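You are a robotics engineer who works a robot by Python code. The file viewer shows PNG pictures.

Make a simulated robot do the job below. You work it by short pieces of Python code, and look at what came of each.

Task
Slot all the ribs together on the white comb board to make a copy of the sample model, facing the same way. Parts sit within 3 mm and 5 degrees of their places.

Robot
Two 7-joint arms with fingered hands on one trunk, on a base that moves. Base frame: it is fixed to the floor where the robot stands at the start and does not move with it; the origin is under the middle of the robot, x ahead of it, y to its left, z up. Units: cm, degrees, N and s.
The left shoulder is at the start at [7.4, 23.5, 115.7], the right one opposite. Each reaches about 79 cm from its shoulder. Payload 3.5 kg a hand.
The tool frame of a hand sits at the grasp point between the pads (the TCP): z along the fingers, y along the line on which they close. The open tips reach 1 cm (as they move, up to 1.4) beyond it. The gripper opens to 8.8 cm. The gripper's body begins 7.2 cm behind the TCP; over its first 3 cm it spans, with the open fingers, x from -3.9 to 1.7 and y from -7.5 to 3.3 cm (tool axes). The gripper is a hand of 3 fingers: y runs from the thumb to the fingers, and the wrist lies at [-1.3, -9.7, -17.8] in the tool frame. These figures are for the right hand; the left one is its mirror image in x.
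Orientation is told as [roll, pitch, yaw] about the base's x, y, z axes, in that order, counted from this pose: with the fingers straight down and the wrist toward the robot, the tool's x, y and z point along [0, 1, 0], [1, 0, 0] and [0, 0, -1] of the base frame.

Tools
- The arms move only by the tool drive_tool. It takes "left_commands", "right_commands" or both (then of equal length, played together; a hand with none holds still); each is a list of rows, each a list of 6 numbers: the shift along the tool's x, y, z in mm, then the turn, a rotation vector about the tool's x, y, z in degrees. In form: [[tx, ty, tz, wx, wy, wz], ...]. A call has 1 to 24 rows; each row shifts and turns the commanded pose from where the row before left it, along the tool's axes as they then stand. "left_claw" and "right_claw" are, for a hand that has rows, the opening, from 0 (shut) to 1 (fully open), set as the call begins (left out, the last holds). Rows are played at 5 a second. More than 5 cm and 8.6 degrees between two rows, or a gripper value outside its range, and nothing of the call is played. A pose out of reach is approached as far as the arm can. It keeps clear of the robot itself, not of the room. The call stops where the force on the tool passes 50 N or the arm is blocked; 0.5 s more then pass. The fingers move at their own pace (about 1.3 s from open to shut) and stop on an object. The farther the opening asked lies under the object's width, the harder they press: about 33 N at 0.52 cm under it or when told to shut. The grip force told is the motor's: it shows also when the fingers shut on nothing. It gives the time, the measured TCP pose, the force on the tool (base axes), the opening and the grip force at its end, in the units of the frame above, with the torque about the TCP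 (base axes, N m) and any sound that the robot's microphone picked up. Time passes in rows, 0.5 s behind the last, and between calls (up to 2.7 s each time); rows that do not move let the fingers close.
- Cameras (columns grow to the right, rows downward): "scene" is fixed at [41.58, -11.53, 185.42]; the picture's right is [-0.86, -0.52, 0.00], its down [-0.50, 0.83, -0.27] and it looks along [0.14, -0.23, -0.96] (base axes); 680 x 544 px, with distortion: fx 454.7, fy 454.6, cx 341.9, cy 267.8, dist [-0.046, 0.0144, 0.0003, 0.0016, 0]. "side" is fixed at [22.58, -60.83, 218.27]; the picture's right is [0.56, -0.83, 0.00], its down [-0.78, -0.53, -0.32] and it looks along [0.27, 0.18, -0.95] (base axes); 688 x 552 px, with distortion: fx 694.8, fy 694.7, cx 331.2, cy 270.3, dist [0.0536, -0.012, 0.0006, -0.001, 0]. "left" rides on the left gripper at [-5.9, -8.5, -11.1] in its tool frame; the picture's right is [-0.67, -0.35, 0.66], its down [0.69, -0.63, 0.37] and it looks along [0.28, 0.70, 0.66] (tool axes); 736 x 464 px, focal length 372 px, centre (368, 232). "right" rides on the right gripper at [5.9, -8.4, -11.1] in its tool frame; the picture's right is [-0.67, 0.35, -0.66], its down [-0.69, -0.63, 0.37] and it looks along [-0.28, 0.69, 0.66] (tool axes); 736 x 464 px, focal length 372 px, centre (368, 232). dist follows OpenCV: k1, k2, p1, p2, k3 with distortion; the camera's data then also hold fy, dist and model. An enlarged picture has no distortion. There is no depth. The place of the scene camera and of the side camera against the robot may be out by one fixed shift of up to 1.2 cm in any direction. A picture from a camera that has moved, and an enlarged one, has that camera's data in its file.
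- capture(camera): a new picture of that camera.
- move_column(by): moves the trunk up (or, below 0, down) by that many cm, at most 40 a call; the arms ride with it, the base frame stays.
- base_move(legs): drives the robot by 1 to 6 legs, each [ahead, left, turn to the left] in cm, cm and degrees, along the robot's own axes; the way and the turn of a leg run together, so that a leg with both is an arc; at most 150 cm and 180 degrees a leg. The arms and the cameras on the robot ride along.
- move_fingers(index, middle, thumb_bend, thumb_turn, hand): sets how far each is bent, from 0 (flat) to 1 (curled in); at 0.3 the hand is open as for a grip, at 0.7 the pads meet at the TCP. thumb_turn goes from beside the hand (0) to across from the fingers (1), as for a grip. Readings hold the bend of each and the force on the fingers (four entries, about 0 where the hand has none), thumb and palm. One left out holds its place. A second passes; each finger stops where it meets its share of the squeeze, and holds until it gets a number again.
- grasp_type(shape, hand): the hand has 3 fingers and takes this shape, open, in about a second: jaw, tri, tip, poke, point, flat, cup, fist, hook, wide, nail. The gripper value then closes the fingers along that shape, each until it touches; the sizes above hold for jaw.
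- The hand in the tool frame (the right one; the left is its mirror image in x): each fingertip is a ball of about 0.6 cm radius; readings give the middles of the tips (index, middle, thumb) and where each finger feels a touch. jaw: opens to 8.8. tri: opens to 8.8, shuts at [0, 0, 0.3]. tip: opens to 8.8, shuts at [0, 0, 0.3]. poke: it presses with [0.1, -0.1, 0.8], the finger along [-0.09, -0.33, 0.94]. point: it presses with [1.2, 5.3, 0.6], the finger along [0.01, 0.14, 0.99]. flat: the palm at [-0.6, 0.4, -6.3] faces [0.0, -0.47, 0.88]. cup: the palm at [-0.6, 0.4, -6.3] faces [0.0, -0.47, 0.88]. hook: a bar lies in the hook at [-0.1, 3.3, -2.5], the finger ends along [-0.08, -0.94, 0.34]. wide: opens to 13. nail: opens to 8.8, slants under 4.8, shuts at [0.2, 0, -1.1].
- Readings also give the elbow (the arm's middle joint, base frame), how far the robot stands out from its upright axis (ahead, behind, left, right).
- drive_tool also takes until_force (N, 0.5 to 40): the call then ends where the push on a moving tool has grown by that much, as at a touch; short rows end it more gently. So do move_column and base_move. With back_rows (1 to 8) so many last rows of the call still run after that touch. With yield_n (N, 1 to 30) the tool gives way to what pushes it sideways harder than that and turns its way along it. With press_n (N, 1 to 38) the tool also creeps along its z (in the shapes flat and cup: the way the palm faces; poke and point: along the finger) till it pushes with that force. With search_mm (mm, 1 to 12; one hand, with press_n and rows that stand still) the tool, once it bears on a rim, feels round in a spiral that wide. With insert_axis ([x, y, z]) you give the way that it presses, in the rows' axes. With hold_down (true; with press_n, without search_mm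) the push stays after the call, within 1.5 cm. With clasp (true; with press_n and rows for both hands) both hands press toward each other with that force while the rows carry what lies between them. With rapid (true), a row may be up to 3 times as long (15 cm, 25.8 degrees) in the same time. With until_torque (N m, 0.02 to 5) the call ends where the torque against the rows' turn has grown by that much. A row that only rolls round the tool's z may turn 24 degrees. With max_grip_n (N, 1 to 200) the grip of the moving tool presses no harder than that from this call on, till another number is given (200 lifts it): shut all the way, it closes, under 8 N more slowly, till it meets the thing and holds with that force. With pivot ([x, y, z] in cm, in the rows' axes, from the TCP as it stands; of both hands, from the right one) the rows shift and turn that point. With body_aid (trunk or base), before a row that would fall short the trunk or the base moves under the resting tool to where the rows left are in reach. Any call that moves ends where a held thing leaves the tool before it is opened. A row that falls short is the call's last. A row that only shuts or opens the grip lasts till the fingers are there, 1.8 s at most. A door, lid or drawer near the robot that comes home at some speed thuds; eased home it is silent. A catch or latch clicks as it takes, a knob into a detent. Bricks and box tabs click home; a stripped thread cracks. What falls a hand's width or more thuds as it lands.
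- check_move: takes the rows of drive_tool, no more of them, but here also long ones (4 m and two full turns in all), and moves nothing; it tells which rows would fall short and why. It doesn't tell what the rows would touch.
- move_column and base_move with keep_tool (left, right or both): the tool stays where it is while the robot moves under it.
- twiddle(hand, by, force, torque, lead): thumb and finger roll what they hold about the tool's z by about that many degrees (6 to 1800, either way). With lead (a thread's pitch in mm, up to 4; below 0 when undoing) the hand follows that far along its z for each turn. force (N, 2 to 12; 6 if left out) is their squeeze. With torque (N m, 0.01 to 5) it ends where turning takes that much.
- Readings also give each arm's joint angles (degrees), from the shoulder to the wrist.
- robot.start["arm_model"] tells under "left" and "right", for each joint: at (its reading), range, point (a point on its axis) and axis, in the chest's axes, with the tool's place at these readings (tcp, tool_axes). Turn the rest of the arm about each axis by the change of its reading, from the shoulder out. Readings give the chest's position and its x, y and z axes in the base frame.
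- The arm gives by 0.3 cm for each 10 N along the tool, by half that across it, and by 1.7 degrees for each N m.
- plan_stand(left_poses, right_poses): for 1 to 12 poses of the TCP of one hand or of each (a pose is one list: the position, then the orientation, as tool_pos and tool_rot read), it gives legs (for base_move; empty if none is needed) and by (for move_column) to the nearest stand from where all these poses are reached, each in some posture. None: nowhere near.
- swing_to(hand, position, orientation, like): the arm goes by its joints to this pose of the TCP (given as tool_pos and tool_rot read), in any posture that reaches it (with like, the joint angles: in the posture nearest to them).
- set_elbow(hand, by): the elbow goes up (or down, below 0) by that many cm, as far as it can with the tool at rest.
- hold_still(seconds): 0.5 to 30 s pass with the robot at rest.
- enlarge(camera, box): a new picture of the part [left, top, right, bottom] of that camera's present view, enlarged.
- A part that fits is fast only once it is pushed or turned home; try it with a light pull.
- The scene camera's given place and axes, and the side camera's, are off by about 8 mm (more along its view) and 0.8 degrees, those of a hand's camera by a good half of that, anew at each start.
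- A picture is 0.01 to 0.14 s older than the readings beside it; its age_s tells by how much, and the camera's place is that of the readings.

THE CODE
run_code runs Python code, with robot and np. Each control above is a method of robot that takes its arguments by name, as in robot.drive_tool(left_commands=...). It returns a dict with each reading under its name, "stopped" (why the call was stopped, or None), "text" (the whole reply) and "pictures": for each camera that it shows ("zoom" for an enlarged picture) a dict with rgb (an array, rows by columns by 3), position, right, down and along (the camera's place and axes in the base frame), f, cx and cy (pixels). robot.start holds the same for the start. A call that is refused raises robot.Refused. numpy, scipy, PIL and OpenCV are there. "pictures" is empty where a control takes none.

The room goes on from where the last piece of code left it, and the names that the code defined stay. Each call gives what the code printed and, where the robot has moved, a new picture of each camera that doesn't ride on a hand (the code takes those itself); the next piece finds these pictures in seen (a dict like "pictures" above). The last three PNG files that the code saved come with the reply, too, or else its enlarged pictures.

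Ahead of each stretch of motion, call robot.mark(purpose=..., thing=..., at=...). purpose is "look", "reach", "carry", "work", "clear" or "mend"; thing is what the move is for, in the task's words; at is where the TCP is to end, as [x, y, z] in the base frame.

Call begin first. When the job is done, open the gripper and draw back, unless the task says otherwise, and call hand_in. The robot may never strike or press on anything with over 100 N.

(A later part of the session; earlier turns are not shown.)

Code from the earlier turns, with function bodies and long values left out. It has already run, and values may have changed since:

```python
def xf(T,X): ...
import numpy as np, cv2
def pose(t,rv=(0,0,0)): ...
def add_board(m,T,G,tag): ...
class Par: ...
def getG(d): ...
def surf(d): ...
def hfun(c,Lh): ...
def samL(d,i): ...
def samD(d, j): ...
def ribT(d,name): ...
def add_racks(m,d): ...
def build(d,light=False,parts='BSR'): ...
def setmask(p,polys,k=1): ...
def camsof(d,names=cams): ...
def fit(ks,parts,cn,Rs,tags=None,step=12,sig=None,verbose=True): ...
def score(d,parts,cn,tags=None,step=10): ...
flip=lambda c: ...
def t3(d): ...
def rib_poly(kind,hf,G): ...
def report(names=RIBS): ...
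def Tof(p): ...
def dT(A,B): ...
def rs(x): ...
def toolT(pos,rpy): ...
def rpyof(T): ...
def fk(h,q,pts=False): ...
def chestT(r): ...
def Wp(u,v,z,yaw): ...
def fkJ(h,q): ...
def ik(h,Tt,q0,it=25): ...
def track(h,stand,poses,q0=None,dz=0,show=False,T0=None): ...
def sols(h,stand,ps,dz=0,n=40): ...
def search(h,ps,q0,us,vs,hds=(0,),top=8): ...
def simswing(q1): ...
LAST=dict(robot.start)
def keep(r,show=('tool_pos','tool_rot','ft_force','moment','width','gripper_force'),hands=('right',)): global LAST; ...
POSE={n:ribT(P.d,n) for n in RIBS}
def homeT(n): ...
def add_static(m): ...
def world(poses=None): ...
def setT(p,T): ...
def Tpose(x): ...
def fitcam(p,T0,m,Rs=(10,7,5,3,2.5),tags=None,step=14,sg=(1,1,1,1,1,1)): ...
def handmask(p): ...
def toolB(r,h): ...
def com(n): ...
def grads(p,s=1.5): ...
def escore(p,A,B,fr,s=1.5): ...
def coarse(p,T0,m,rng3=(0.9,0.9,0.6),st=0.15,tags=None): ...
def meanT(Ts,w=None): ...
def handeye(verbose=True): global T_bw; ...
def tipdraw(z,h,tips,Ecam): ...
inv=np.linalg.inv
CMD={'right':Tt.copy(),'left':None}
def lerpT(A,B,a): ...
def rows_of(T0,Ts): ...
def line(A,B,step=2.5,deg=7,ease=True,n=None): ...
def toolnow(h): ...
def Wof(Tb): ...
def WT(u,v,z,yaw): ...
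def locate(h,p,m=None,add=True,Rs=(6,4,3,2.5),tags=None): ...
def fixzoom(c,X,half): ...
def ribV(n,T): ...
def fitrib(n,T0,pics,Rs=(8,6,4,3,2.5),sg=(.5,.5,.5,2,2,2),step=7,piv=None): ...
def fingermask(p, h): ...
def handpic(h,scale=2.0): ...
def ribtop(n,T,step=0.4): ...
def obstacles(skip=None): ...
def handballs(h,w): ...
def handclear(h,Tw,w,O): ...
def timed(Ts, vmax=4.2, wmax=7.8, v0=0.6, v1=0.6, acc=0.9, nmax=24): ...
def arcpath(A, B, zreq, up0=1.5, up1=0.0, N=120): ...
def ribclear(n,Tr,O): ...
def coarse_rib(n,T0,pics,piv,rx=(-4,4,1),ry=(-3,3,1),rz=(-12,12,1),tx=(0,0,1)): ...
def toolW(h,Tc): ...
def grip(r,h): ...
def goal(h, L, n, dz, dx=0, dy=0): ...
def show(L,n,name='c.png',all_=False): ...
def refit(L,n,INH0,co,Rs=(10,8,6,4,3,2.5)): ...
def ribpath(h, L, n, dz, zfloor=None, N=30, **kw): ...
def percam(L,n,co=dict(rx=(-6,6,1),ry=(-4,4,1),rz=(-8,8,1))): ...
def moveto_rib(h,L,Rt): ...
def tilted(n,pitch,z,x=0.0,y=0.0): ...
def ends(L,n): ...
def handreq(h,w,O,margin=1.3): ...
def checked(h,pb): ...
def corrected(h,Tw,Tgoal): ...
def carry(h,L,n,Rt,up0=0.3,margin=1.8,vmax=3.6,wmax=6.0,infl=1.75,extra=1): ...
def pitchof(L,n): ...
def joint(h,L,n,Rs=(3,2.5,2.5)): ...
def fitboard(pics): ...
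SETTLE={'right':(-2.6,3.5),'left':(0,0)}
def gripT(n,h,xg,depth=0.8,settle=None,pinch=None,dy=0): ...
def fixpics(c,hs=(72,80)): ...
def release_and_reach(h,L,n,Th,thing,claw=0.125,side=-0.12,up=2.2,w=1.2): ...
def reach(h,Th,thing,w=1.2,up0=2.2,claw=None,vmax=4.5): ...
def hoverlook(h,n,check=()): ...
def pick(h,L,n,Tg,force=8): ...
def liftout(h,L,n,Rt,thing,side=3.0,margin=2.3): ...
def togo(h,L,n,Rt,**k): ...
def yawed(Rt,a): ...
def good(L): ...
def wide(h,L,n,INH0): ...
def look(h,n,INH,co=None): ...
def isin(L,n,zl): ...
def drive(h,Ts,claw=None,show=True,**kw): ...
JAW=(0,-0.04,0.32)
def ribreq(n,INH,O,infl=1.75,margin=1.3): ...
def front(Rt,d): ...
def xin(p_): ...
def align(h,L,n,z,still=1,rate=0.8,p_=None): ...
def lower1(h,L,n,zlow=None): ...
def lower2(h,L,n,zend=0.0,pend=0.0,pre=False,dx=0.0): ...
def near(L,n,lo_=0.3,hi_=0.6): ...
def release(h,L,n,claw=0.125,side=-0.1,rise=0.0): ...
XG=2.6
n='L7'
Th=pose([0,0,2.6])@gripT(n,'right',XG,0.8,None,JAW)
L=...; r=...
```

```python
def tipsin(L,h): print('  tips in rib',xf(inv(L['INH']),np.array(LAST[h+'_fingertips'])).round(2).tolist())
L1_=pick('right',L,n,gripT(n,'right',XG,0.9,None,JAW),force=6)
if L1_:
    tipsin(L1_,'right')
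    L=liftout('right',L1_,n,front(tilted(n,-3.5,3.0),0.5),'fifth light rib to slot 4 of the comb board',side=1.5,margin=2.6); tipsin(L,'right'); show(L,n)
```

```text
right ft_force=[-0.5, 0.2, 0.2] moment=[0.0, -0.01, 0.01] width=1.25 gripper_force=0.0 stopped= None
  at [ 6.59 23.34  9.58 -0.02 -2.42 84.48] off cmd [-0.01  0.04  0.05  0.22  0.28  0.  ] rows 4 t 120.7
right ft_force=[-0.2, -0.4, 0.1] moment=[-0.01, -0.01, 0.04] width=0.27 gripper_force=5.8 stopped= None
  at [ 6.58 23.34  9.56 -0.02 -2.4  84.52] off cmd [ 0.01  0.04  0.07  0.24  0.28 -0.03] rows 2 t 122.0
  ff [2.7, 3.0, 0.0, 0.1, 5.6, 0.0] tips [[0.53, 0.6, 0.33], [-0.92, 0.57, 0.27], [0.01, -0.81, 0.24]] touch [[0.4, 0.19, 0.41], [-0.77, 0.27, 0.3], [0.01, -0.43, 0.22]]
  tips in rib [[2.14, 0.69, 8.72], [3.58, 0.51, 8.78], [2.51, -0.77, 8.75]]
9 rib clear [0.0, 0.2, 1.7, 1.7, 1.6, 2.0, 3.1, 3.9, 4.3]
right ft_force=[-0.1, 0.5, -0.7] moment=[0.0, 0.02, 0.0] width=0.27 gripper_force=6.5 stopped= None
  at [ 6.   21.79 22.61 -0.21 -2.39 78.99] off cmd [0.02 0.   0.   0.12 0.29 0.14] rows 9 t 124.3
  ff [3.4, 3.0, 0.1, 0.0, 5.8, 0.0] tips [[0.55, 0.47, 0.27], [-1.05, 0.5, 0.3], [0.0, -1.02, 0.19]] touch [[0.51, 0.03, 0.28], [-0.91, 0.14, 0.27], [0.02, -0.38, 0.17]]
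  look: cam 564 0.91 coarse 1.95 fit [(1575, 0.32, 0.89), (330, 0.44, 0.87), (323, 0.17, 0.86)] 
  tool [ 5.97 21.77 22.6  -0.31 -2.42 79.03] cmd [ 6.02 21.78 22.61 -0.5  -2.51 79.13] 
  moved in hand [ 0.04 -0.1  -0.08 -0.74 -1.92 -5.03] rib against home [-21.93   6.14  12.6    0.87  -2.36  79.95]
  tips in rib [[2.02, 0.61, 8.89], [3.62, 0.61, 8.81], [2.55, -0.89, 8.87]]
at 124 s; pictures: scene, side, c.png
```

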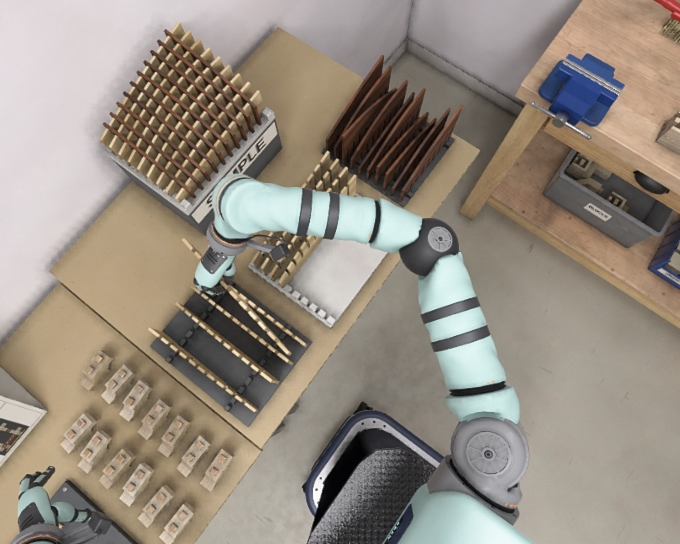

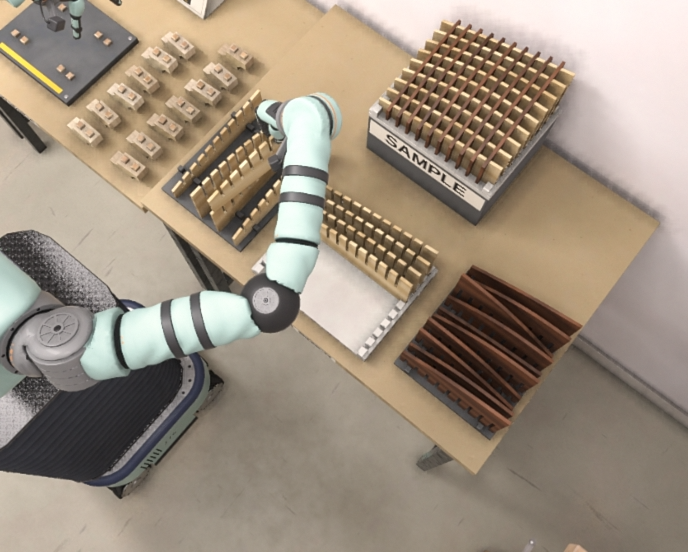

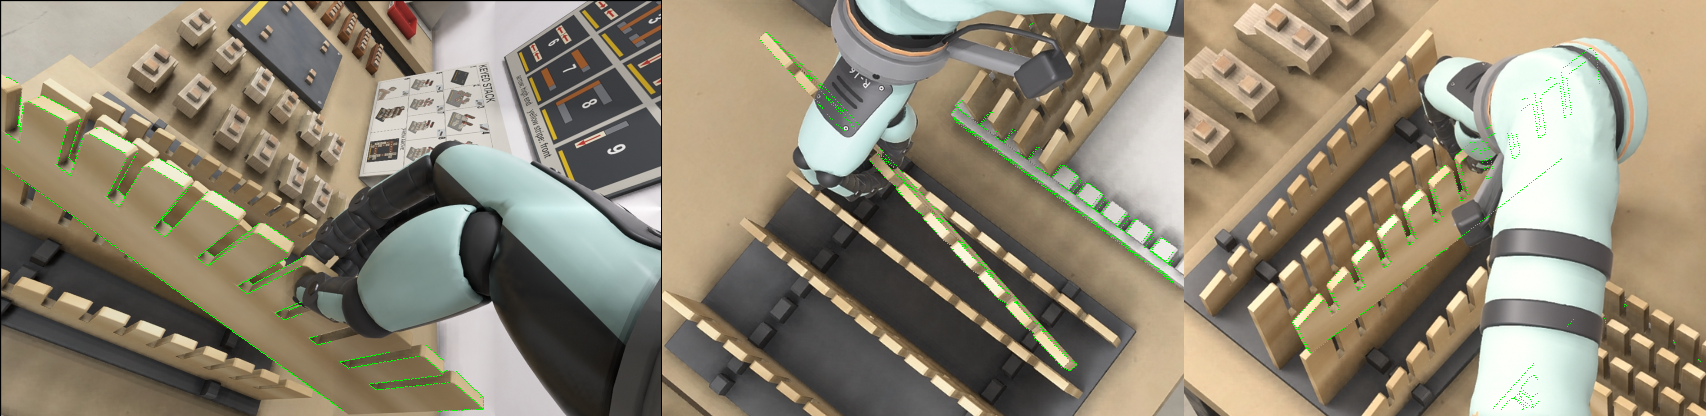

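```python
L=togo('right',L,n,yawed(tilted(n,-2.5,3.0),1.5),infl=2.4,margin=2.0) or L; tipsin(L,'right')
if good(L) and ends(L,n)[:,2].min()>1.85:
    L=align('right',L,n,2.2)
show(L,n)
```

```text
19 rib clear [3.6, 4.0, 4.4, 4.6, 4.8, 5.0, 5.3, 4.4, 3.9, 3.3, 3.1, 3.1, 2.7, 2.4, 3.0, 3.4, 2.4, 1.5, 1.2] hand clear 3.3
right ft_force=[0.2, -0.8, -1.6] moment=[-0.02, 0.0, -0.01] width=0.13 gripper_force=6.6 stopped= None
  at [-2.36 -2.12 13.51 -0.9  -2.77  0.62] off cmd [ 0.08 -0.11  0.11  0.47 -0.1   0.07] rows 21 t 129.2
  ff [3.4, 3.6, 0.1, 0.1, 6.1, 0.1] tips [[0.55, 0.47, 0.27], [-1.05, 0.5, 0.3], [0.08, -0.94, 0.35]] touch [[0.51, 0.15, 0.35], [-1.02, 0.15, 0.28], [0.04, -0.4, 0.27]]
  look: cam 1500 0.85 coarse 2.59 fit [(3048, 0.37, 0.87), (334, 0.22, 0.86), (354, 0.21, 0.9)] 
  tool [-2.31 -2.06 13.65 -0.85 -2.65  0.69] cmd [-2.25 -2.2  13.63 -0.81 -3.23  0.7 ] 
  moved in hand [ 0.01  0.01 -0.06  0.96 -2.33  0.75] rib against home [ 0.31 -0.04  3.48  0.44 -5.05  2.37]
  ends against home (along, across, up): [[0.38, -0.61, 2.27], [0.25, 0.53, 4.7]]
  tips in rib [[2.02, 0.61, 8.96], [3.62, 0.59, 8.82], [2.44, -0.81, 8.8]]
  ends against home (along, across, up): [[0.38, -0.61, 2.27], [0.25, 0.53, 4.7]]
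right ft_force=[-0.2, 0.2, -1.1] moment=[0.01, 0.01, 0.01] width=0.14 gripper_force=5.9 stopped= None
  at [-2.29 -1.91 13.61 -0.77 -2.52 -1.59] off cmd [ 0.03 -0.05 -0.05  0.37  0.05 -0.1 ] rows 5 t 130.3
  ff [3.5, 3.5, 0.0, 0.0, 6.1, 0.0] tips [[0.65, 0.63, 0.29], [-1.05, 0.5, 0.3], [-0.04, -0.83, 0.2]] touch [[0.52, 0.21, 0.24], [-0.94, 0.27, 0.29], [0.0, -0.36, 0.29]]
  look: cam 1443 0.84 coarse 2.50 fit [(2879, 0.34, 0.85), (322, 0.22, 0.88), (350, 0.39, 0.91)] 
  tool [-2.26 -1.79 13.59 -0.79 -2.53 -1.61] cmd [-2.24 -1.94 13.56 -0.81 -2.9  -1.69] 
  moved in hand [-0.01  0.01 -0.01 -0.19 -0.03 -0.43] rib against home [ 0.01  0.06  3.41  0.06 -5.02 -0.35]
  ends against home (along, across, up): [[0.07, 0.15, 2.21], [-0.04, -0.02, 4.62]]
at 130 s; pictures: scene, side, c.png
```

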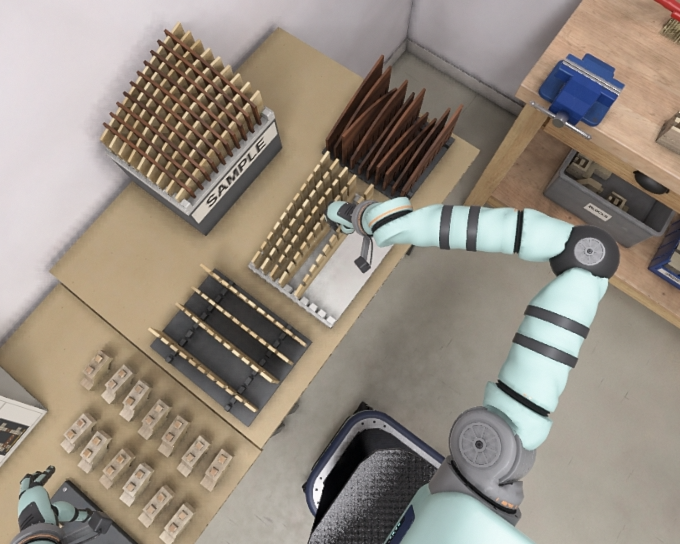

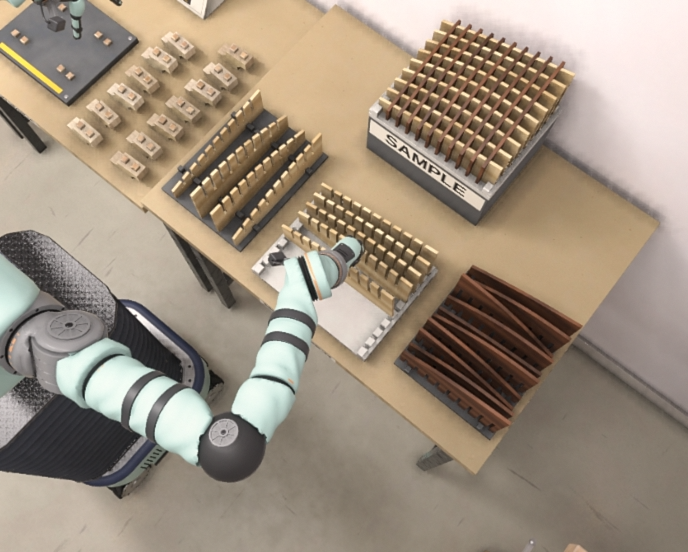

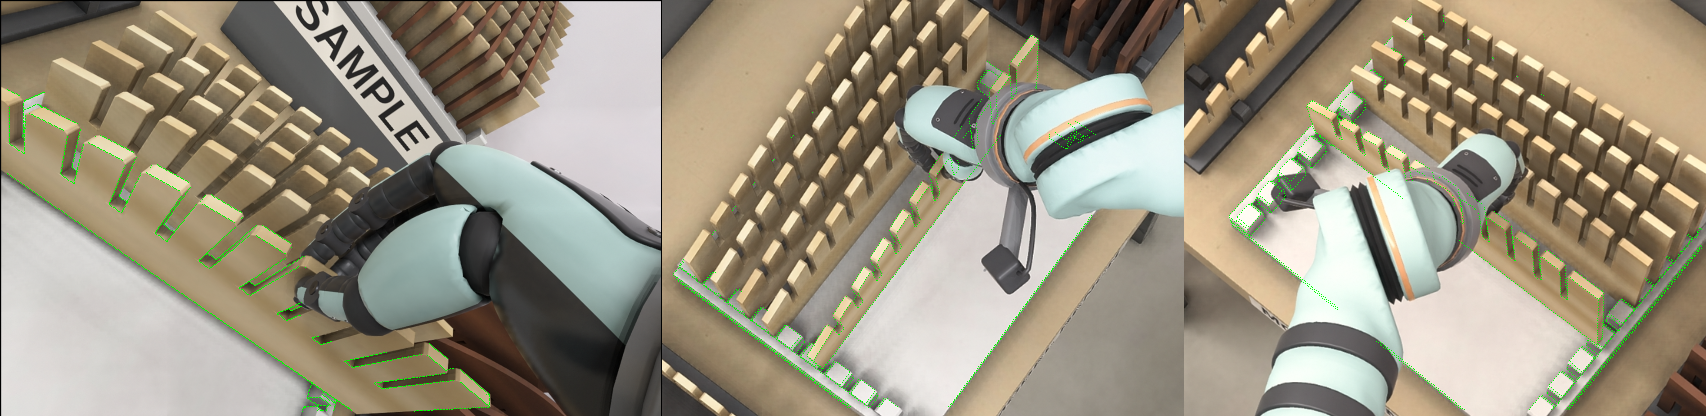

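```python
def seat(h,L,n,**k):
    if not near(L,n): print('not near'); return L,False
    L=lower1(h,L,n)
    if not(isin(L,n,1.2) and LAST['stopped'] is None): print('low end not in'); return L,False
    L=lower2(h,L,n,**k); e=ends(L,n)
    return L,bool(e[:,2].max()<0.75+k.get('zend',0) and np.abs(e[:,1]).max()<0.15)
L,ok=seat('right',L,n); print(ok); show(L,n)
```

```text
ends against home (along, across, up): [[0.07, 0.15, 2.21], [-0.04, -0.02, 4.62]]
right ft_force=[0.1, 0.9, -0.8] moment=[-0.01, -0.04, -0.01] width=0.14 gripper_force=5.6 stopped= None
  at [-2.3  -1.85 11.59 -0.77 -2.54 -1.54] off cmd [ 0.13 -0.03 -0.09  0.28  0.04  0.2 ] rows 10 t 132.7
  ff [3.5, 3.6, 0.0, 0.0, 6.1, 0.0] tips [[0.65, 0.63, 0.29], [-1.05, 0.5, 0.3], [-0.04, -0.83, 0.2]] touch [[0.55, 0.11, 0.32], [-0.84, 0.18, 0.28], [-0.02, -0.31, 0.33]]
  look: cam 1447 0.84 coarse 2.57 fit [(2857, 0.36, 0.86), (324, 0.21, 0.84), (342, 0.29, 0.89)] 
  tool [-2.34 -1.88 11.63 -0.75 -2.52 -1.56] cmd [-2.27 -1.98 11.51 -0.81 -2.82 -1.34] 
  moved in hand [ 0.   -0.    0.01 -0.08 -0.42  0.01] rib against home [ 0.16 -0.04  1.45 -0.04 -5.4  -0.29]
  ends against home (along, across, up): [[0.23, 0.03, 0.15], [0.1, -0.11, 2.75]]
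  ends against home (along, across, up): [[0.23, 0.03, 0.15], [0.1, -0.11, 2.75]]
right ft_force=[0.2, -0.9, -1.7] moment=[0.0, 0.01, 0.0] width=0.11 gripper_force=5.4 stopped= None
  at [-2.34 -2.65  9.98  4.51 -2.49 -1.53] off cmd [ 0.02 -0.12 -0.13  0.22 -0.09  0.23] rows 12 t 135.6
  ff [3.6, 3.7, 0.1, 0.0, 6.3, 0.0] tips [[0.65, 0.63, 0.29], [-1.05, 0.5, 0.3], [-0.04, -0.83, 0.2]] touch [[0.49, 0.3, 0.32], [-0.99, 0.2, 0.34], [-0.04, -0.42, 0.3]]
  look: cam 1435 0.79 coarse 2.80 fit [(2790, 0.38, 0.84), (306, 0.34, 0.85), (324, 0.22, 0.92)] 
  tool [-2.38 -2.6  10.03  4.54 -2.44 -1.56] cmd [-2.22 -2.66  9.85  4.59 -2.73 -1.31] 
  moved in hand [-0.03  0.01 -0.01  0.37  0.05 -0.06] rib against home [-0.01 -0.    0.04  0.39 -0.07 -0.13]
  ends against home (along, across, up): [[-0.01, 0.03, 0.02], [-0.01, -0.03, 0.05]]
  ends against home (along, across, up): [[-0.01, 0.03, 0.02], [-0.01, -0.03, 0.05]]
True
at 136 s; pictures: scene, side, c.png
```

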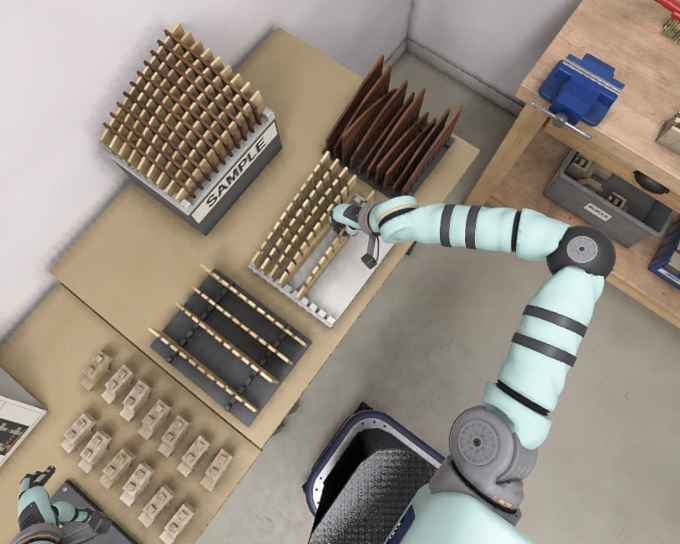

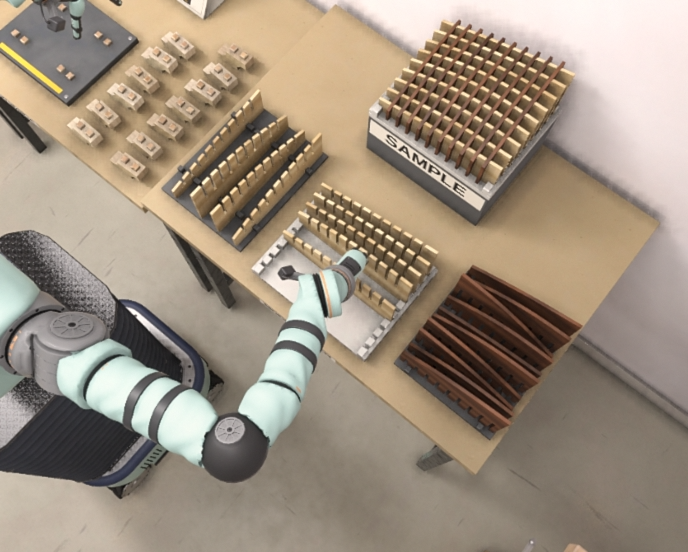

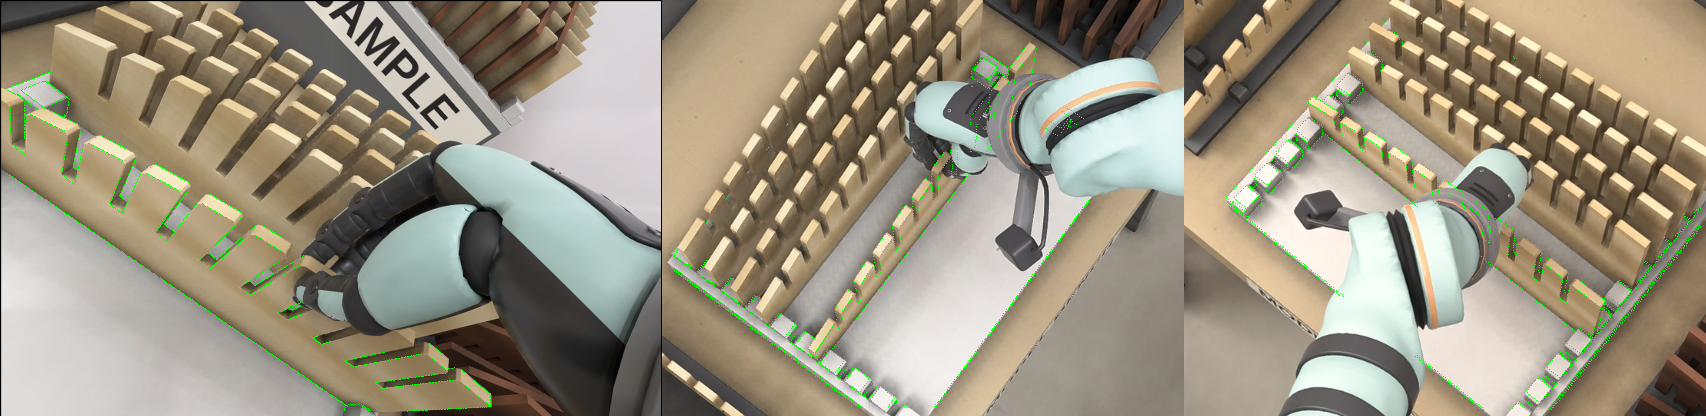

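```python
r=release('right',L,n,side=0,rise=0.3,claw=0.15)
SETTLE['right']=(-2.3,3.0); XG=2.62
prev=n; n='L1'; Tg=gripT(n,'right',XG,0.9,None,JAW); Th=pose([0,0,2.6])@Tg; print('clear at grip',handclear('right',Tg,1.3,obstacles(n)))
if r['right_width']>0.8:
    r=reach('right',Th,'lowest light rib',w=1.3,up0=1.8)
    L=hoverlook('right',n,check=(prev,))
    if good(L):
        L1_=pick('right',L,n,gripT(n,'right',XG,0.9,None,JAW),force=6)
        if L1_:
            tipsin(L1_,'right')
            L=liftout('right',L1_,n,tilted(n,-3.5,3.0),'lowest light rib to slot 1 of the comb board',side=1.5,margin=2.6); tipsin(L,'right')
    show(L,n)
```

```text
right ft_force=[-0.7, -0.2, -0.7] moment=[0.0, -0.02, 0.02] width=1.06 gripper_force=0.1 stopped= None
  at [-2.44 -2.6  10.15  4.55 -2.48 -1.49] off cmd [ 0.06 -0.22 -0.01  0.24 -0.05  0.2 ] rows 4 t 137.4
  ff [0.0, 0.0, 0.0, 0.1, 0.1, 0.0] tips [[0.57, 1.16, 0.28], [-0.97, 1.17, 0.42], [-0.03, -1.23, 0.27]] touch None
clear at grip 2.3741050746818035
17 hand clear [0.1, 1.1, 2.5, 2.4, 2.9, 3.8, 5.0, 6.1, 5.4, 4.5, 4.0, 2.4, 2.0, 2.3, 2.5, 1.5, 1.3]
right ft_force=[-0.1, 0.1, -0.4] moment=[-0.01, 0.0, 0.0] width=1.06 gripper_force=0.1 stopped= None
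  at [ 6.71 37.58  8.44  0.51 -2.15 86.81] off cmd [-0.1  -0.13  0.15  0.15  0.51  0.19] rows 17 t 142.0
cam fit {'n': 497, 'tot': 562, 'med': 0.33, 'in1': 0.9} tool in W [ 6.83 37.65  8.53  0.32 -2.2  86.64] minus predicted [0.12 0.07 0.09]
  target L1 [(572, 591, 0.27, 0.88), (177, 192, 0.35, 0.84), (162, 228, 0.47, 0.86)] against model [ 0.01  0.02 -0.01  0.11 -0.1  -0.06]
  placed L7 [(166, 169, 0.1, 0.97), (247, 247, 0.1, 0.97)] against home [-0.02  0.01 -0.01 -0.04 -0.02 -0.09]
  joint [(681, 0.33, 0.9), (274, 0.22, 0.84), (234, 0.33, 0.84)] [-0.02  0.03  0.09  0.29  0.01  0.07] tool [ 6.82 37.66  8.62  0.42 -2.37 86.72] cmd [ 6.61 37.72  8.6  -0.   -2.3  87.  ]
right ft_force=[-0.3, 0.1, -0.1] moment=[0.02, -0.02, 0.02] width=1.06 gripper_force=0.1 stopped= None
  at [ 6.43 37.76  6.05 -0.2  -2.1  87.12] off cmd [-0.04 -0.02  0.01  0.13  0.22  0.16] rows 4 t 143.4
right ft_force=[0.5, -0.1, 0.3] moment=[-0.02, 0.02, -0.01] width=0.02 gripper_force=5.6 stopped= None
  at [ 6.43 37.76  6.03 -0.2  -2.09 87.13] off cmd [-0.04 -0.02  0.03  0.14  0.21  0.15] rows 2 t 144.5
  ff [3.4, 2.9, 0.0, 0.0, 6.4, 0.1] tips [[0.47, 0.72, 0.29], [-0.89, 0.84, 0.36], [0.03, -0.71, 0.38]] touch [[0.49, 0.28, 0.25], [-0.73, 0.4, 0.34], [-0.07, -0.36, 0.34]]
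  tips in rib [[2.19, 0.78, 5.26], [3.56, 0.83, 5.2], [2.55, -0.66, 5.12]]
6 rib clear [0.0, 0.3, 1.7, 3.4, 4.5, 4.6]
right ft_force=[0.0, -0.3, -0.7] moment=[0.0, 0.01, -0.01] width=0.02 gripper_force=6.2 stopped= None
  at [ 5.98 36.2  12.07 -0.4  -2.02 83.71] off cmd [-0.19 -0.13  0.09  0.11  0.11  0.29] rows 6 t 146.1
  ff [3.7, 2.7, 0.0, 0.1, 6.3, 0.0] tips [[0.55, 0.68, 0.34], [-0.91, 0.69, 0.42], [0.03, -0.71, 0.38]] touch [[0.48, 0.23, 0.22], [-0.81, 0.39, 0.25], [0.05, -0.28, 0.34]]
  look: cam 132 0.79 coarse 1.83 fit [(781, 0.39, 0.87), (297, 0.21, 0.9), (257, 0.24, 0.84)] 
  tool [ 5.88 36.35 12.14 -0.4  -2.05 84.  ] cmd [ 5.81 36.34 12.16 -0.52 -2.13 84.  ] 
  moved in hand [ 0.09  0.08 -0.02 -0.78 -0.34 -0.21] rib against home [-36.47  13.02   5.76  -0.04  -1.13  86.83]
  tips in rib [[2.02, 0.66, 5.25], [3.47, 0.6, 5.16], [2.47, -0.75, 5.14]]
at 146 s; pictures: scene, side, c.png
```

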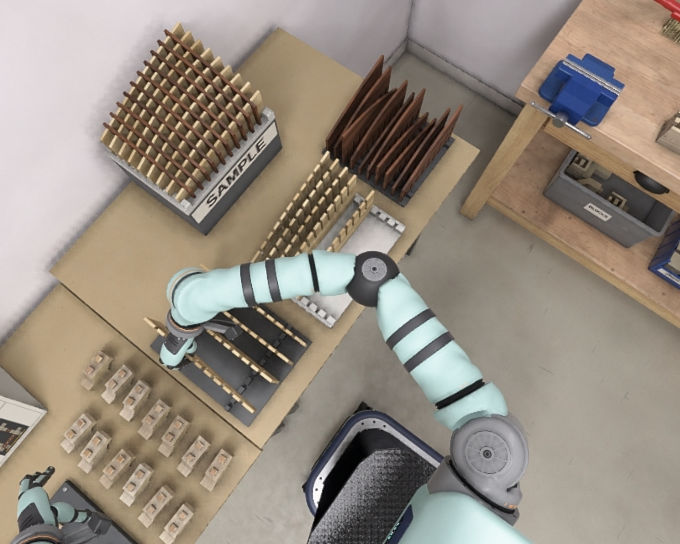

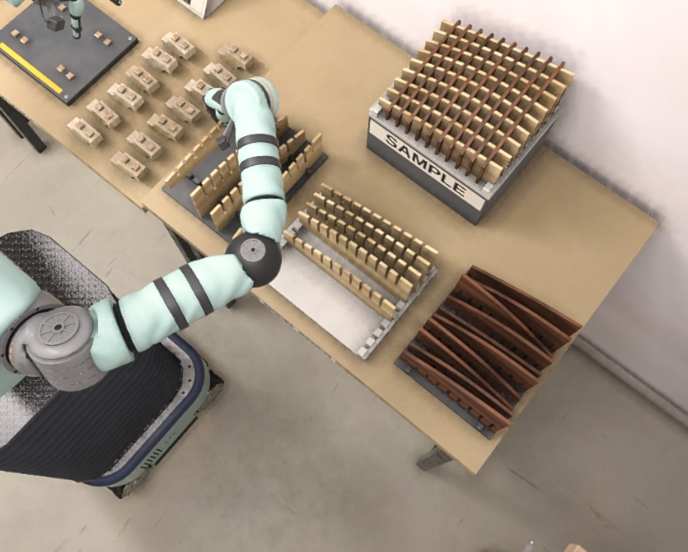

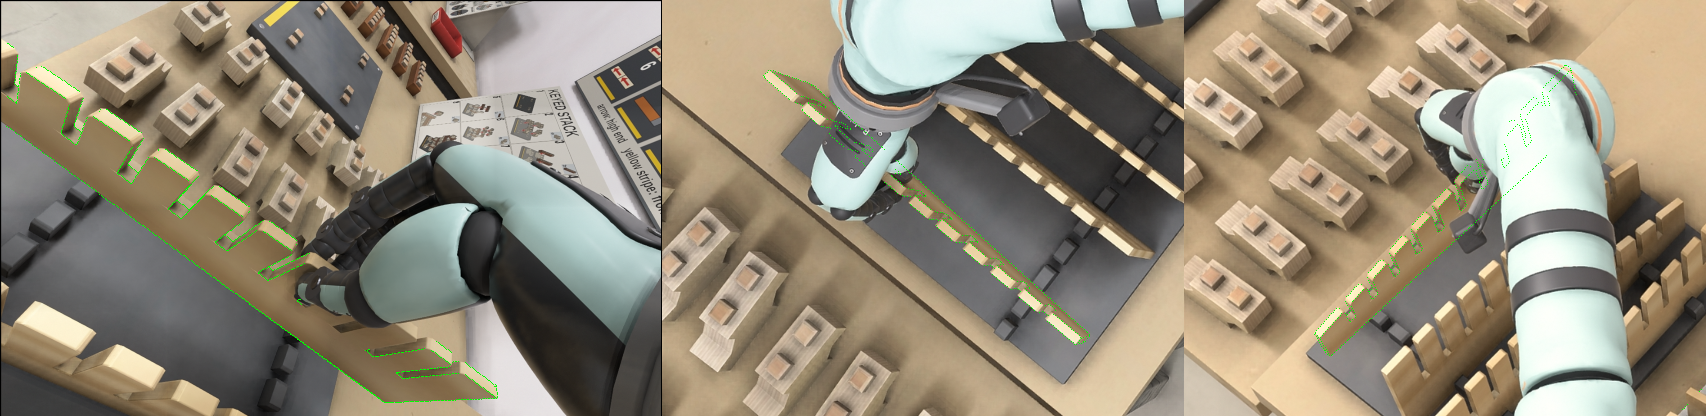

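```python
L2_=togo('right',L,n,tilted(n,-2.2,2.7,0.05),infl=2.6,margin=2.2)
if L2_:
    L=L2_; tipsin(L,'right'); print(LAST['right_joint angles'])
    e=ends(L,n)
    if good(L) and e[:,2].min()>1.85 and not near(L,n,0.25,0.35): L=align('right',L,n,2.2)
show(L,n)
```

```text
21 rib clear [4.6, 4.3, 3.8, 3.3, 3.2, 3.1, 3.0, 3.0, 3.2, 3.9, 4.6, 3.8, 3.6, 3.5, 3.1, 3.8, 5.0, 3.3, 2.0, 1.2, 0.9] hand clear 4.5
right ft_force=[0.4, 0.3, -0.3] moment=[-0.02, -0.03, -0.01] width=0.02 gripper_force=6.1 stopped= None
  at [-9.81 -2.18  9.78 -2.1  -2.4  -2.8 ] off cmd [ 0.1  -0.14 -0.1   0.53 -0.14  0.03] rows 23 t 151.5
  ff [4.3, 3.1, 0.0, 0.2, 6.7, 0.0] tips [[0.5, 0.67, 0.25], [-0.91, 0.69, 0.42], [-0.14, -0.81, 0.36]] touch [[0.53, 0.22, 0.39], [-0.77, 0.37, 0.28], [0.02, -0.28, 0.33]]
  look: cam 1544 0.74 coarse 2.24 fit [(2933, 0.45, 0.77), (281, 0.19, 0.9), (304, 0.14, 0.89)] 
  tool [-9.86 -2.13  9.78 -2.04 -2.44 -2.74] cmd [-9.67 -2.28  9.69 -1.97 -2.93 -2.75] 
  moved in hand [ 0.03 -0.03 -0.02  1.66 -0.35  3.62] rib against home [-0.11 -0.27  3.3   1.16 -2.71  3.66]
  ends against home (along, across, up): [[-0.07, -1.15, 2.64], [-0.15, 0.6, 3.96]]
  tips in rib [[2.08, 0.71, 5.34], [3.48, 0.57, 5.15], [2.55, -0.83, 5.19]]
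[65.1, 115.6, -80.4, 128.1, 64.7, -37.7, 68.7]
  ends against home (along, across, up): [[-0.07, -1.15, 2.64], [-0.15, 0.6, 3.96]]
right ft_force=[-0.8, 0.6, -0.4] moment=[0.02, 0.01, 0.03] width=0.02 gripper_force=6.1 stopped= None
  at [-9.58 -2.25  9.35 -2.43 -1.34 -6.42] off cmd [ 0.17 -0.16 -0.12  0.53 -0.38 -0.03] rows 6 t 152.9
  ff [4.0, 3.0, 0.0, 0.0, 6.6, 0.0] tips [[0.52, 0.64, 0.26], [-0.91, 0.69, 0.42], [0.0, -0.68, 0.31]] touch [[0.46, 0.31, 0.24], [-0.78, 0.36, 0.31], [-0.02, -0.28, 0.34]]
  look: cam 1465 0.74 coarse 2.60 fit [(2746, 0.43, 0.78), (288, 0.26, 0.86), (314, 0.24, 0.87)] 
  tool [-9.59 -2.31  9.3  -2.41 -1.41 -6.41] cmd [-9.45 -2.44  9.24 -2.05 -1.86 -6.43] 
  moved in hand [-0.01  0.02  0.   -0.01 -0.49 -2.39] rib against home [ 0.14  0.16  2.78  0.06 -3.48 -2.38]
  ends against home (along, across, up): [[0.18, 0.73, 1.95], [0.1, -0.41, 3.62]]
at 153 s; pictures: scene, side, c.png
```

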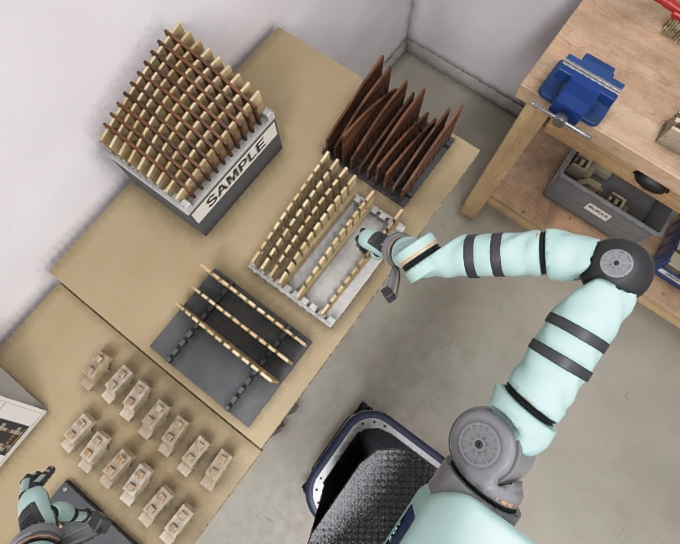

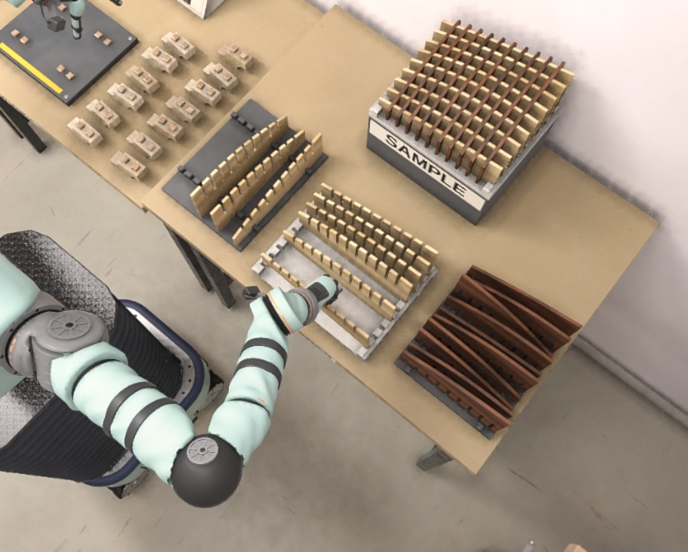

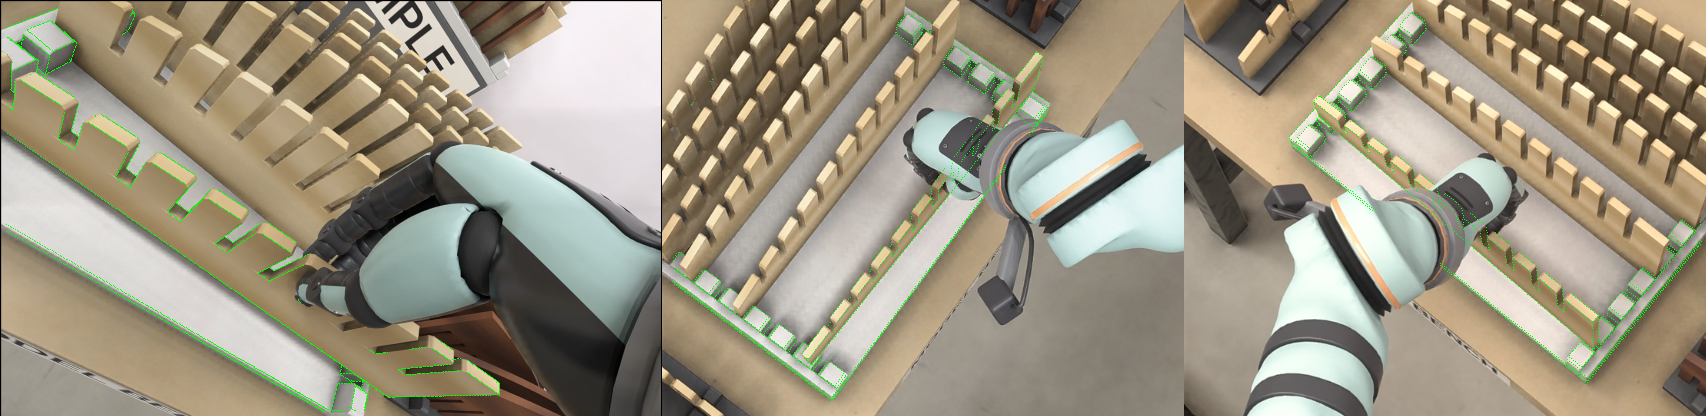

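```python
L=align('right',L,n,2.1,rate=0.6)
L,ok=seat('right',L,n); print(ok); show(L,n)
```

```text
right ft_force=[0.5, 0.0, -0.9] moment=[0.04, 0.01, -0.02] width=0.02 gripper_force=6.3 stopped= None
  at [-9.78 -2.22  9.5  -2.1  -1.43 -4.33] off cmd [ 0.1  -0.29 -0.12  0.31 -0.05  0.27] rows 5 t 154.1
  ff [4.0, 3.1, 0.1, 0.0, 6.5, 0.0] tips [[0.52, 0.64, 0.26], [-0.91, 0.69, 0.42], [0.0, -0.68, 0.31]] touch [[0.41, 0.24, 0.25], [-0.83, 0.42, 0.36], [-0.04, -0.28, 0.28]]
  look: cam 1506 0.74 coarse 2.66 fit [(2754, 0.46, 0.76), (274, 0.16, 0.88), (310, 0.53, 0.84)] 
  tool [-9.67 -2.19  9.42 -2.15 -1.48 -4.34] cmd [-9.5  -2.35  9.39 -2.06 -1.73 -4.05] 
  moved in hand [-0.02  0.02 -0.03 -0.09 -0.39 -0.38] rib against home [ 0.    0.04  2.87  0.13 -3.61 -0.69]
  ends against home (along, across, up): [[0.03, 0.2, 2.0], [-0.02, -0.13, 3.74]]
  ends against home (along, across, up): [[0.03, 0.2, 2.0], [-0.02, -0.13, 3.74]]
right ft_force=[-1.0, 0.1, -0.5] moment=[0.03, -0.02, -0.01] width=0.02 gripper_force=6.4 stopped= None
  at [-9.53 -2.31  7.72 -2.07 -1.37 -3.76] off cmd [ 0.06 -0.04 -0.07  0.23 -0.    0.39] rows 9 t 156.2
  ff [4.0, 3.1, 0.0, 0.0, 6.6, 0.0] tips [[0.52, 0.64, 0.26], [-0.91, 0.69, 0.42], [-0.08, -0.7, 0.27]] touch [[0.47, 0.35, 0.31], [-0.86, 0.41, 0.41], [-0.12, -0.3, 0.31]]
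  look: cam 1457 0.74 coarse 2.61 fit [(2706, 0.54, 0.75), (276, 0.46, 0.62), (293, 0.53, 0.7)] 
  tool [-9.67 -2.21  7.76 -2.09 -1.45 -3.73] cmd [-9.49 -2.38  7.65 -2.07 -1.58 -3.36] 
  moved in hand [ 0.05  0.01 -0.05 -0.42  0.56  0.18] rib against home [ 0.01 -0.03  1.19 -0.31 -2.99  0.1 ]
  ends against home (along, across, up): [[0.03, -0.06, 0.47], [-0.0, -0.01, 1.91]]
  ends against home (along, across, up): [[0.03, -0.06, 0.47], [-0.0, -0.01, 1.91]]
right ft_force=[-0.4, 0.0, 0.6] moment=[0.0, 0.04, 0.02] width=0.02 gripper_force=5.3 stopped= None
  at [-9.69 -2.57  6.36  0.85 -1.37 -3.88] off cmd [ 0.06 -0.2  -0.04  0.33 -0.08  0.33] rows 8 t 158.1
  ff [4.1, 3.3, 0.0, 0.0, 6.7, 0.0] tips [[0.52, 0.64, 0.26], [-0.91, 0.69, 0.42], [-0.08, -0.7, 0.27]] touch [[0.4, 0.3, 0.25], [-0.75, 0.37, 0.37], [-0.14, -0.31, 0.27]]
  look: cam 1447 0.78 coarse 2.68 fit [(2757, 0.46, 0.8), (259, 0.26, 0.92), (279, 0.33, 0.88)] 
  tool [-9.7  -2.55  6.39  0.76 -1.4  -3.92] cmd [-9.49 -2.64  6.33  0.93 -1.71 -3.55] 
  moved in hand [-0.01 -0.02  0.07  0.7   0.07  0.1 ] rib against home [ 0.05  0.    0.01  0.53 -0.08  0.08]
  ends against home (along, across, up): [[0.05, -0.02, -0.01], [0.05, 0.02, 0.03]]
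  ends against home (along, across, up): [[0.05, -0.02, -0.01], [0.05, 0.02, 0.03]]
True
at 158 s; pictures: scene, side, c.png
```

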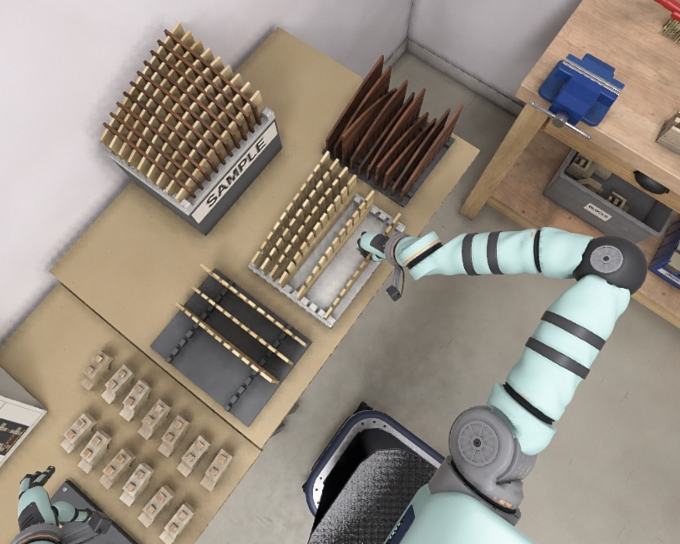

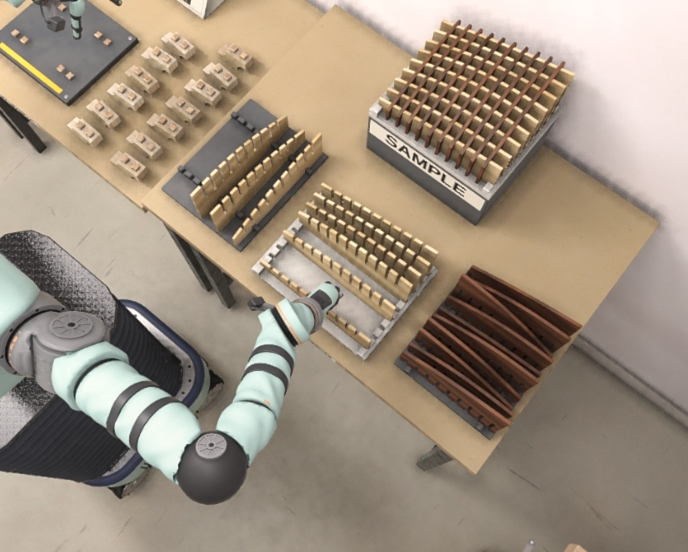

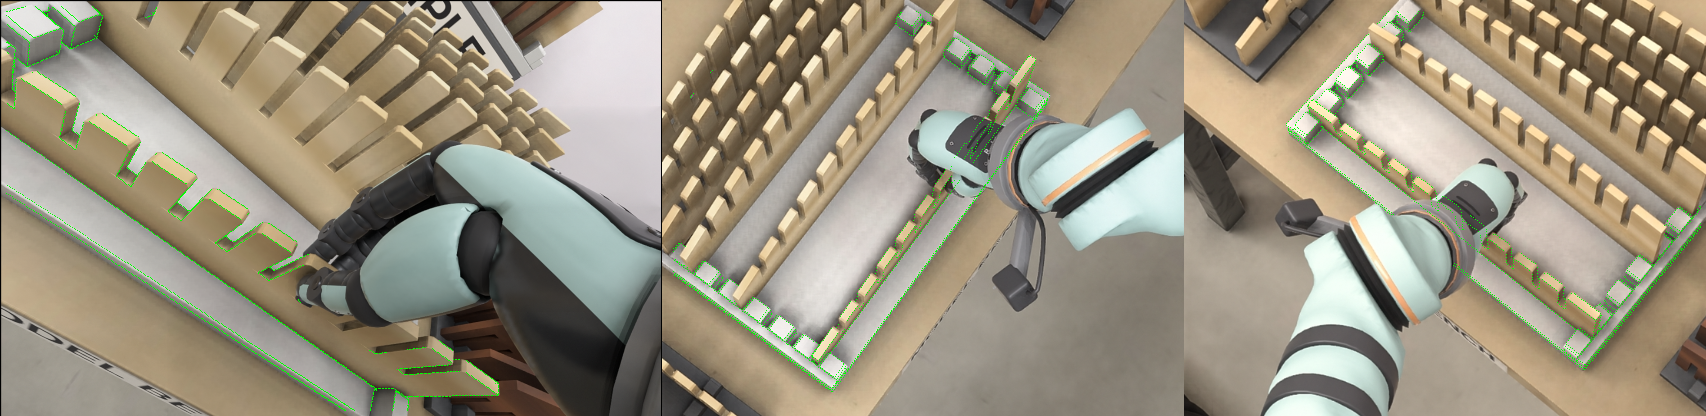

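```python
r=release('right',L,n,side=0,rise=0.3,claw=0.15); handeye(False)
prev=n; n='L8'; Tg=gripT(n,'right',XG,0.9,None,JAW); Th=pose([0,0,2.6])@Tg; print('clear at grip',handclear('right',Tg,1.3,obstacles(n)))
if r['right_width']>0.8:
    r=reach('right',Th,'second lowest light rib',w=1.3,up0=1.8)
    L=hoverlook('right',n,check=(prev,))
    if good(L):
        L1_=pick('right',L,n,gripT(n,'right',XG,0.9,None,JAW),force=6)
        if L1_:
            tipsin(L1_,'right')
            L=liftout('right',L1_,n,tilted(n,-3.5,3.0),'second lowest light rib to slot 2 of the comb board',side=1.5,margin=2.6); tipsin(L,'right')
    show(L,n)
```

```text
right ft_force=[-0.2, 0.3, 0.7] moment=[0.0, -0.03, -0.01] width=1.3 gripper_force=0.1 stopped= None
  at [-9.67 -2.59  6.72  0.9  -1.3  -3.93] off cmd [ 0.05 -0.18 -0.09  0.4  -0.04  0.39] rows 4 t 160.1
  ff [0.1, 0.0, 0.0, 0.0, 0.1, 0.1] tips [[0.44, 1.22, 0.31], [-0.98, 1.15, 0.39], [0.05, -1.29, 0.15]] touch None
clear at grip 1.796953117275611
17 hand clear [0.2, 1.1, 2.7, 3.0, 3.2, 4.0, 4.5, 4.6, 4.5, 4.7, 4.6, 4.9, 4.2, 3.2, 2.5, 1.6, 1.3]
right ft_force=[0.2, -0.9, 0.2] moment=[0.01, 0.01, -0.01] width=1.3 gripper_force=0.0 stopped= None
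  at [ 6.57 20.91  9.74  0.4  -2.07 86.83] off cmd [ 0.03 -0.02  0.17  0.23  0.39  0.17] rows 17 t 163.8
cam fit {'n': 1365, 'tot': 1407, 'med': 0.39, 'in1': 0.81} tool in W [ 6.52 20.96  9.82  0.38 -2.15 86.84] minus predicted [-0.05  0.06  0.08]
  target L8 [(631, 646, 0.31, 0.95), (173, 173, 0.4, 0.79), (171, 217, 0.12, 0.88)] against model [ 0.01  0.02 -0.01  0.08  0.   -0.02]
  placed L1 [(120, 121, 0.17, 0.92), (161, 173, 0.16, 0.87)] against home [ 0.02  0.02 -0.05  0.01  0.1   0.08]
  joint [(1737, 0.36, 0.83), (265, 0.24, 0.82), (250, 0.14, 0.91)] [0.01 0.01 0.01 0.08 0.01 0.02] tool [ 6.52 20.97  9.82  0.36 -2.16 86.86] cmd [ 6.6  20.92  9.91 -0.   -2.3  87.  ]
right ft_force=[0.2, 0.9, 0.0] moment=[-0.02, -0.02, 0.0] width=1.3 gripper_force=0.0 stopped= None
  at [ 6.48 21.01  7.3  -0.01 -2.47 86.91] off cmd [ 0.22  0.12  0.11 -0.03  0.34  0.23] rows 4 t 165.2
right ft_force=[-0.1, -1.1, 0.4] moment=[-0.01, 0.0, -0.02] width=0.14 gripper_force=5.6 stopped= None
  at [ 6.48 21.01  7.3  -0.03 -2.44 86.94] off cmd [ 0.22  0.12  0.11 -0.    0.32  0.2 ] rows 2 t 166.4
  ff [2.8, 2.7, 0.0, 0.0, 5.2, 0.0] tips [[0.54, 0.54, 0.3], [-0.98, 0.65, 0.35], [-0.06, -0.82, 0.23]] touch [[0.58, 0.22, 0.29], [-0.83, 0.28, 0.45], [-0.03, -0.32, 0.27]]
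  tips in rib [[2.11, 0.61, 6.56], [3.63, 0.64, 6.52], [2.64, -0.79, 6.58]]
7 rib clear [0.0, 0.0, 1.3, 3.1, 4.1, 4.1, 4.1]
right ft_force=[0.0, -0.4, -0.4] moment=[0.01, -0.01, -0.03] width=0.19 gripper_force=6.2 stopped= None
  at [ 5.85 19.57 14.31 -0.2  -2.27 81.7 ] off cmd [0.04 0.04 0.23 0.03 0.33 0.16] rows 7 t 168.1
  ff [3.3, 2.6, 0.1, 0.0, 5.6, 0.1] tips [[0.54, 0.54, 0.3], [-0.98, 0.65, 0.35], [-0.03, -0.88, 0.23]] touch [[0.51, 0.2, 0.29], [-0.84, 0.26, 0.32], [0.0, -0.41, 0.34]]
  look: cam 697 0.81 coarse 2.45 fit [(1660, 0.43, 0.82), (382, 0.19, 0.98), (286, 0.69, 0.6)] 
  tool [ 5.9  19.64 14.34  0.08 -2.46 81.75] cmd [ 5.88 19.51 14.54 -0.54 -2.3  81.86] 
  moved in hand [ 0.03 -0.05 -0.05 -1.01 -0.18 -2.07] rib against home [-19.8   10.51   6.64  -0.64  -0.73  82.67]
  tips in rib [[2.06, 0.64, 6.63], [3.58, 0.73, 6.58], [2.61, -0.79, 6.62]]
at 168 s; pictures: scene, side, c.png
```

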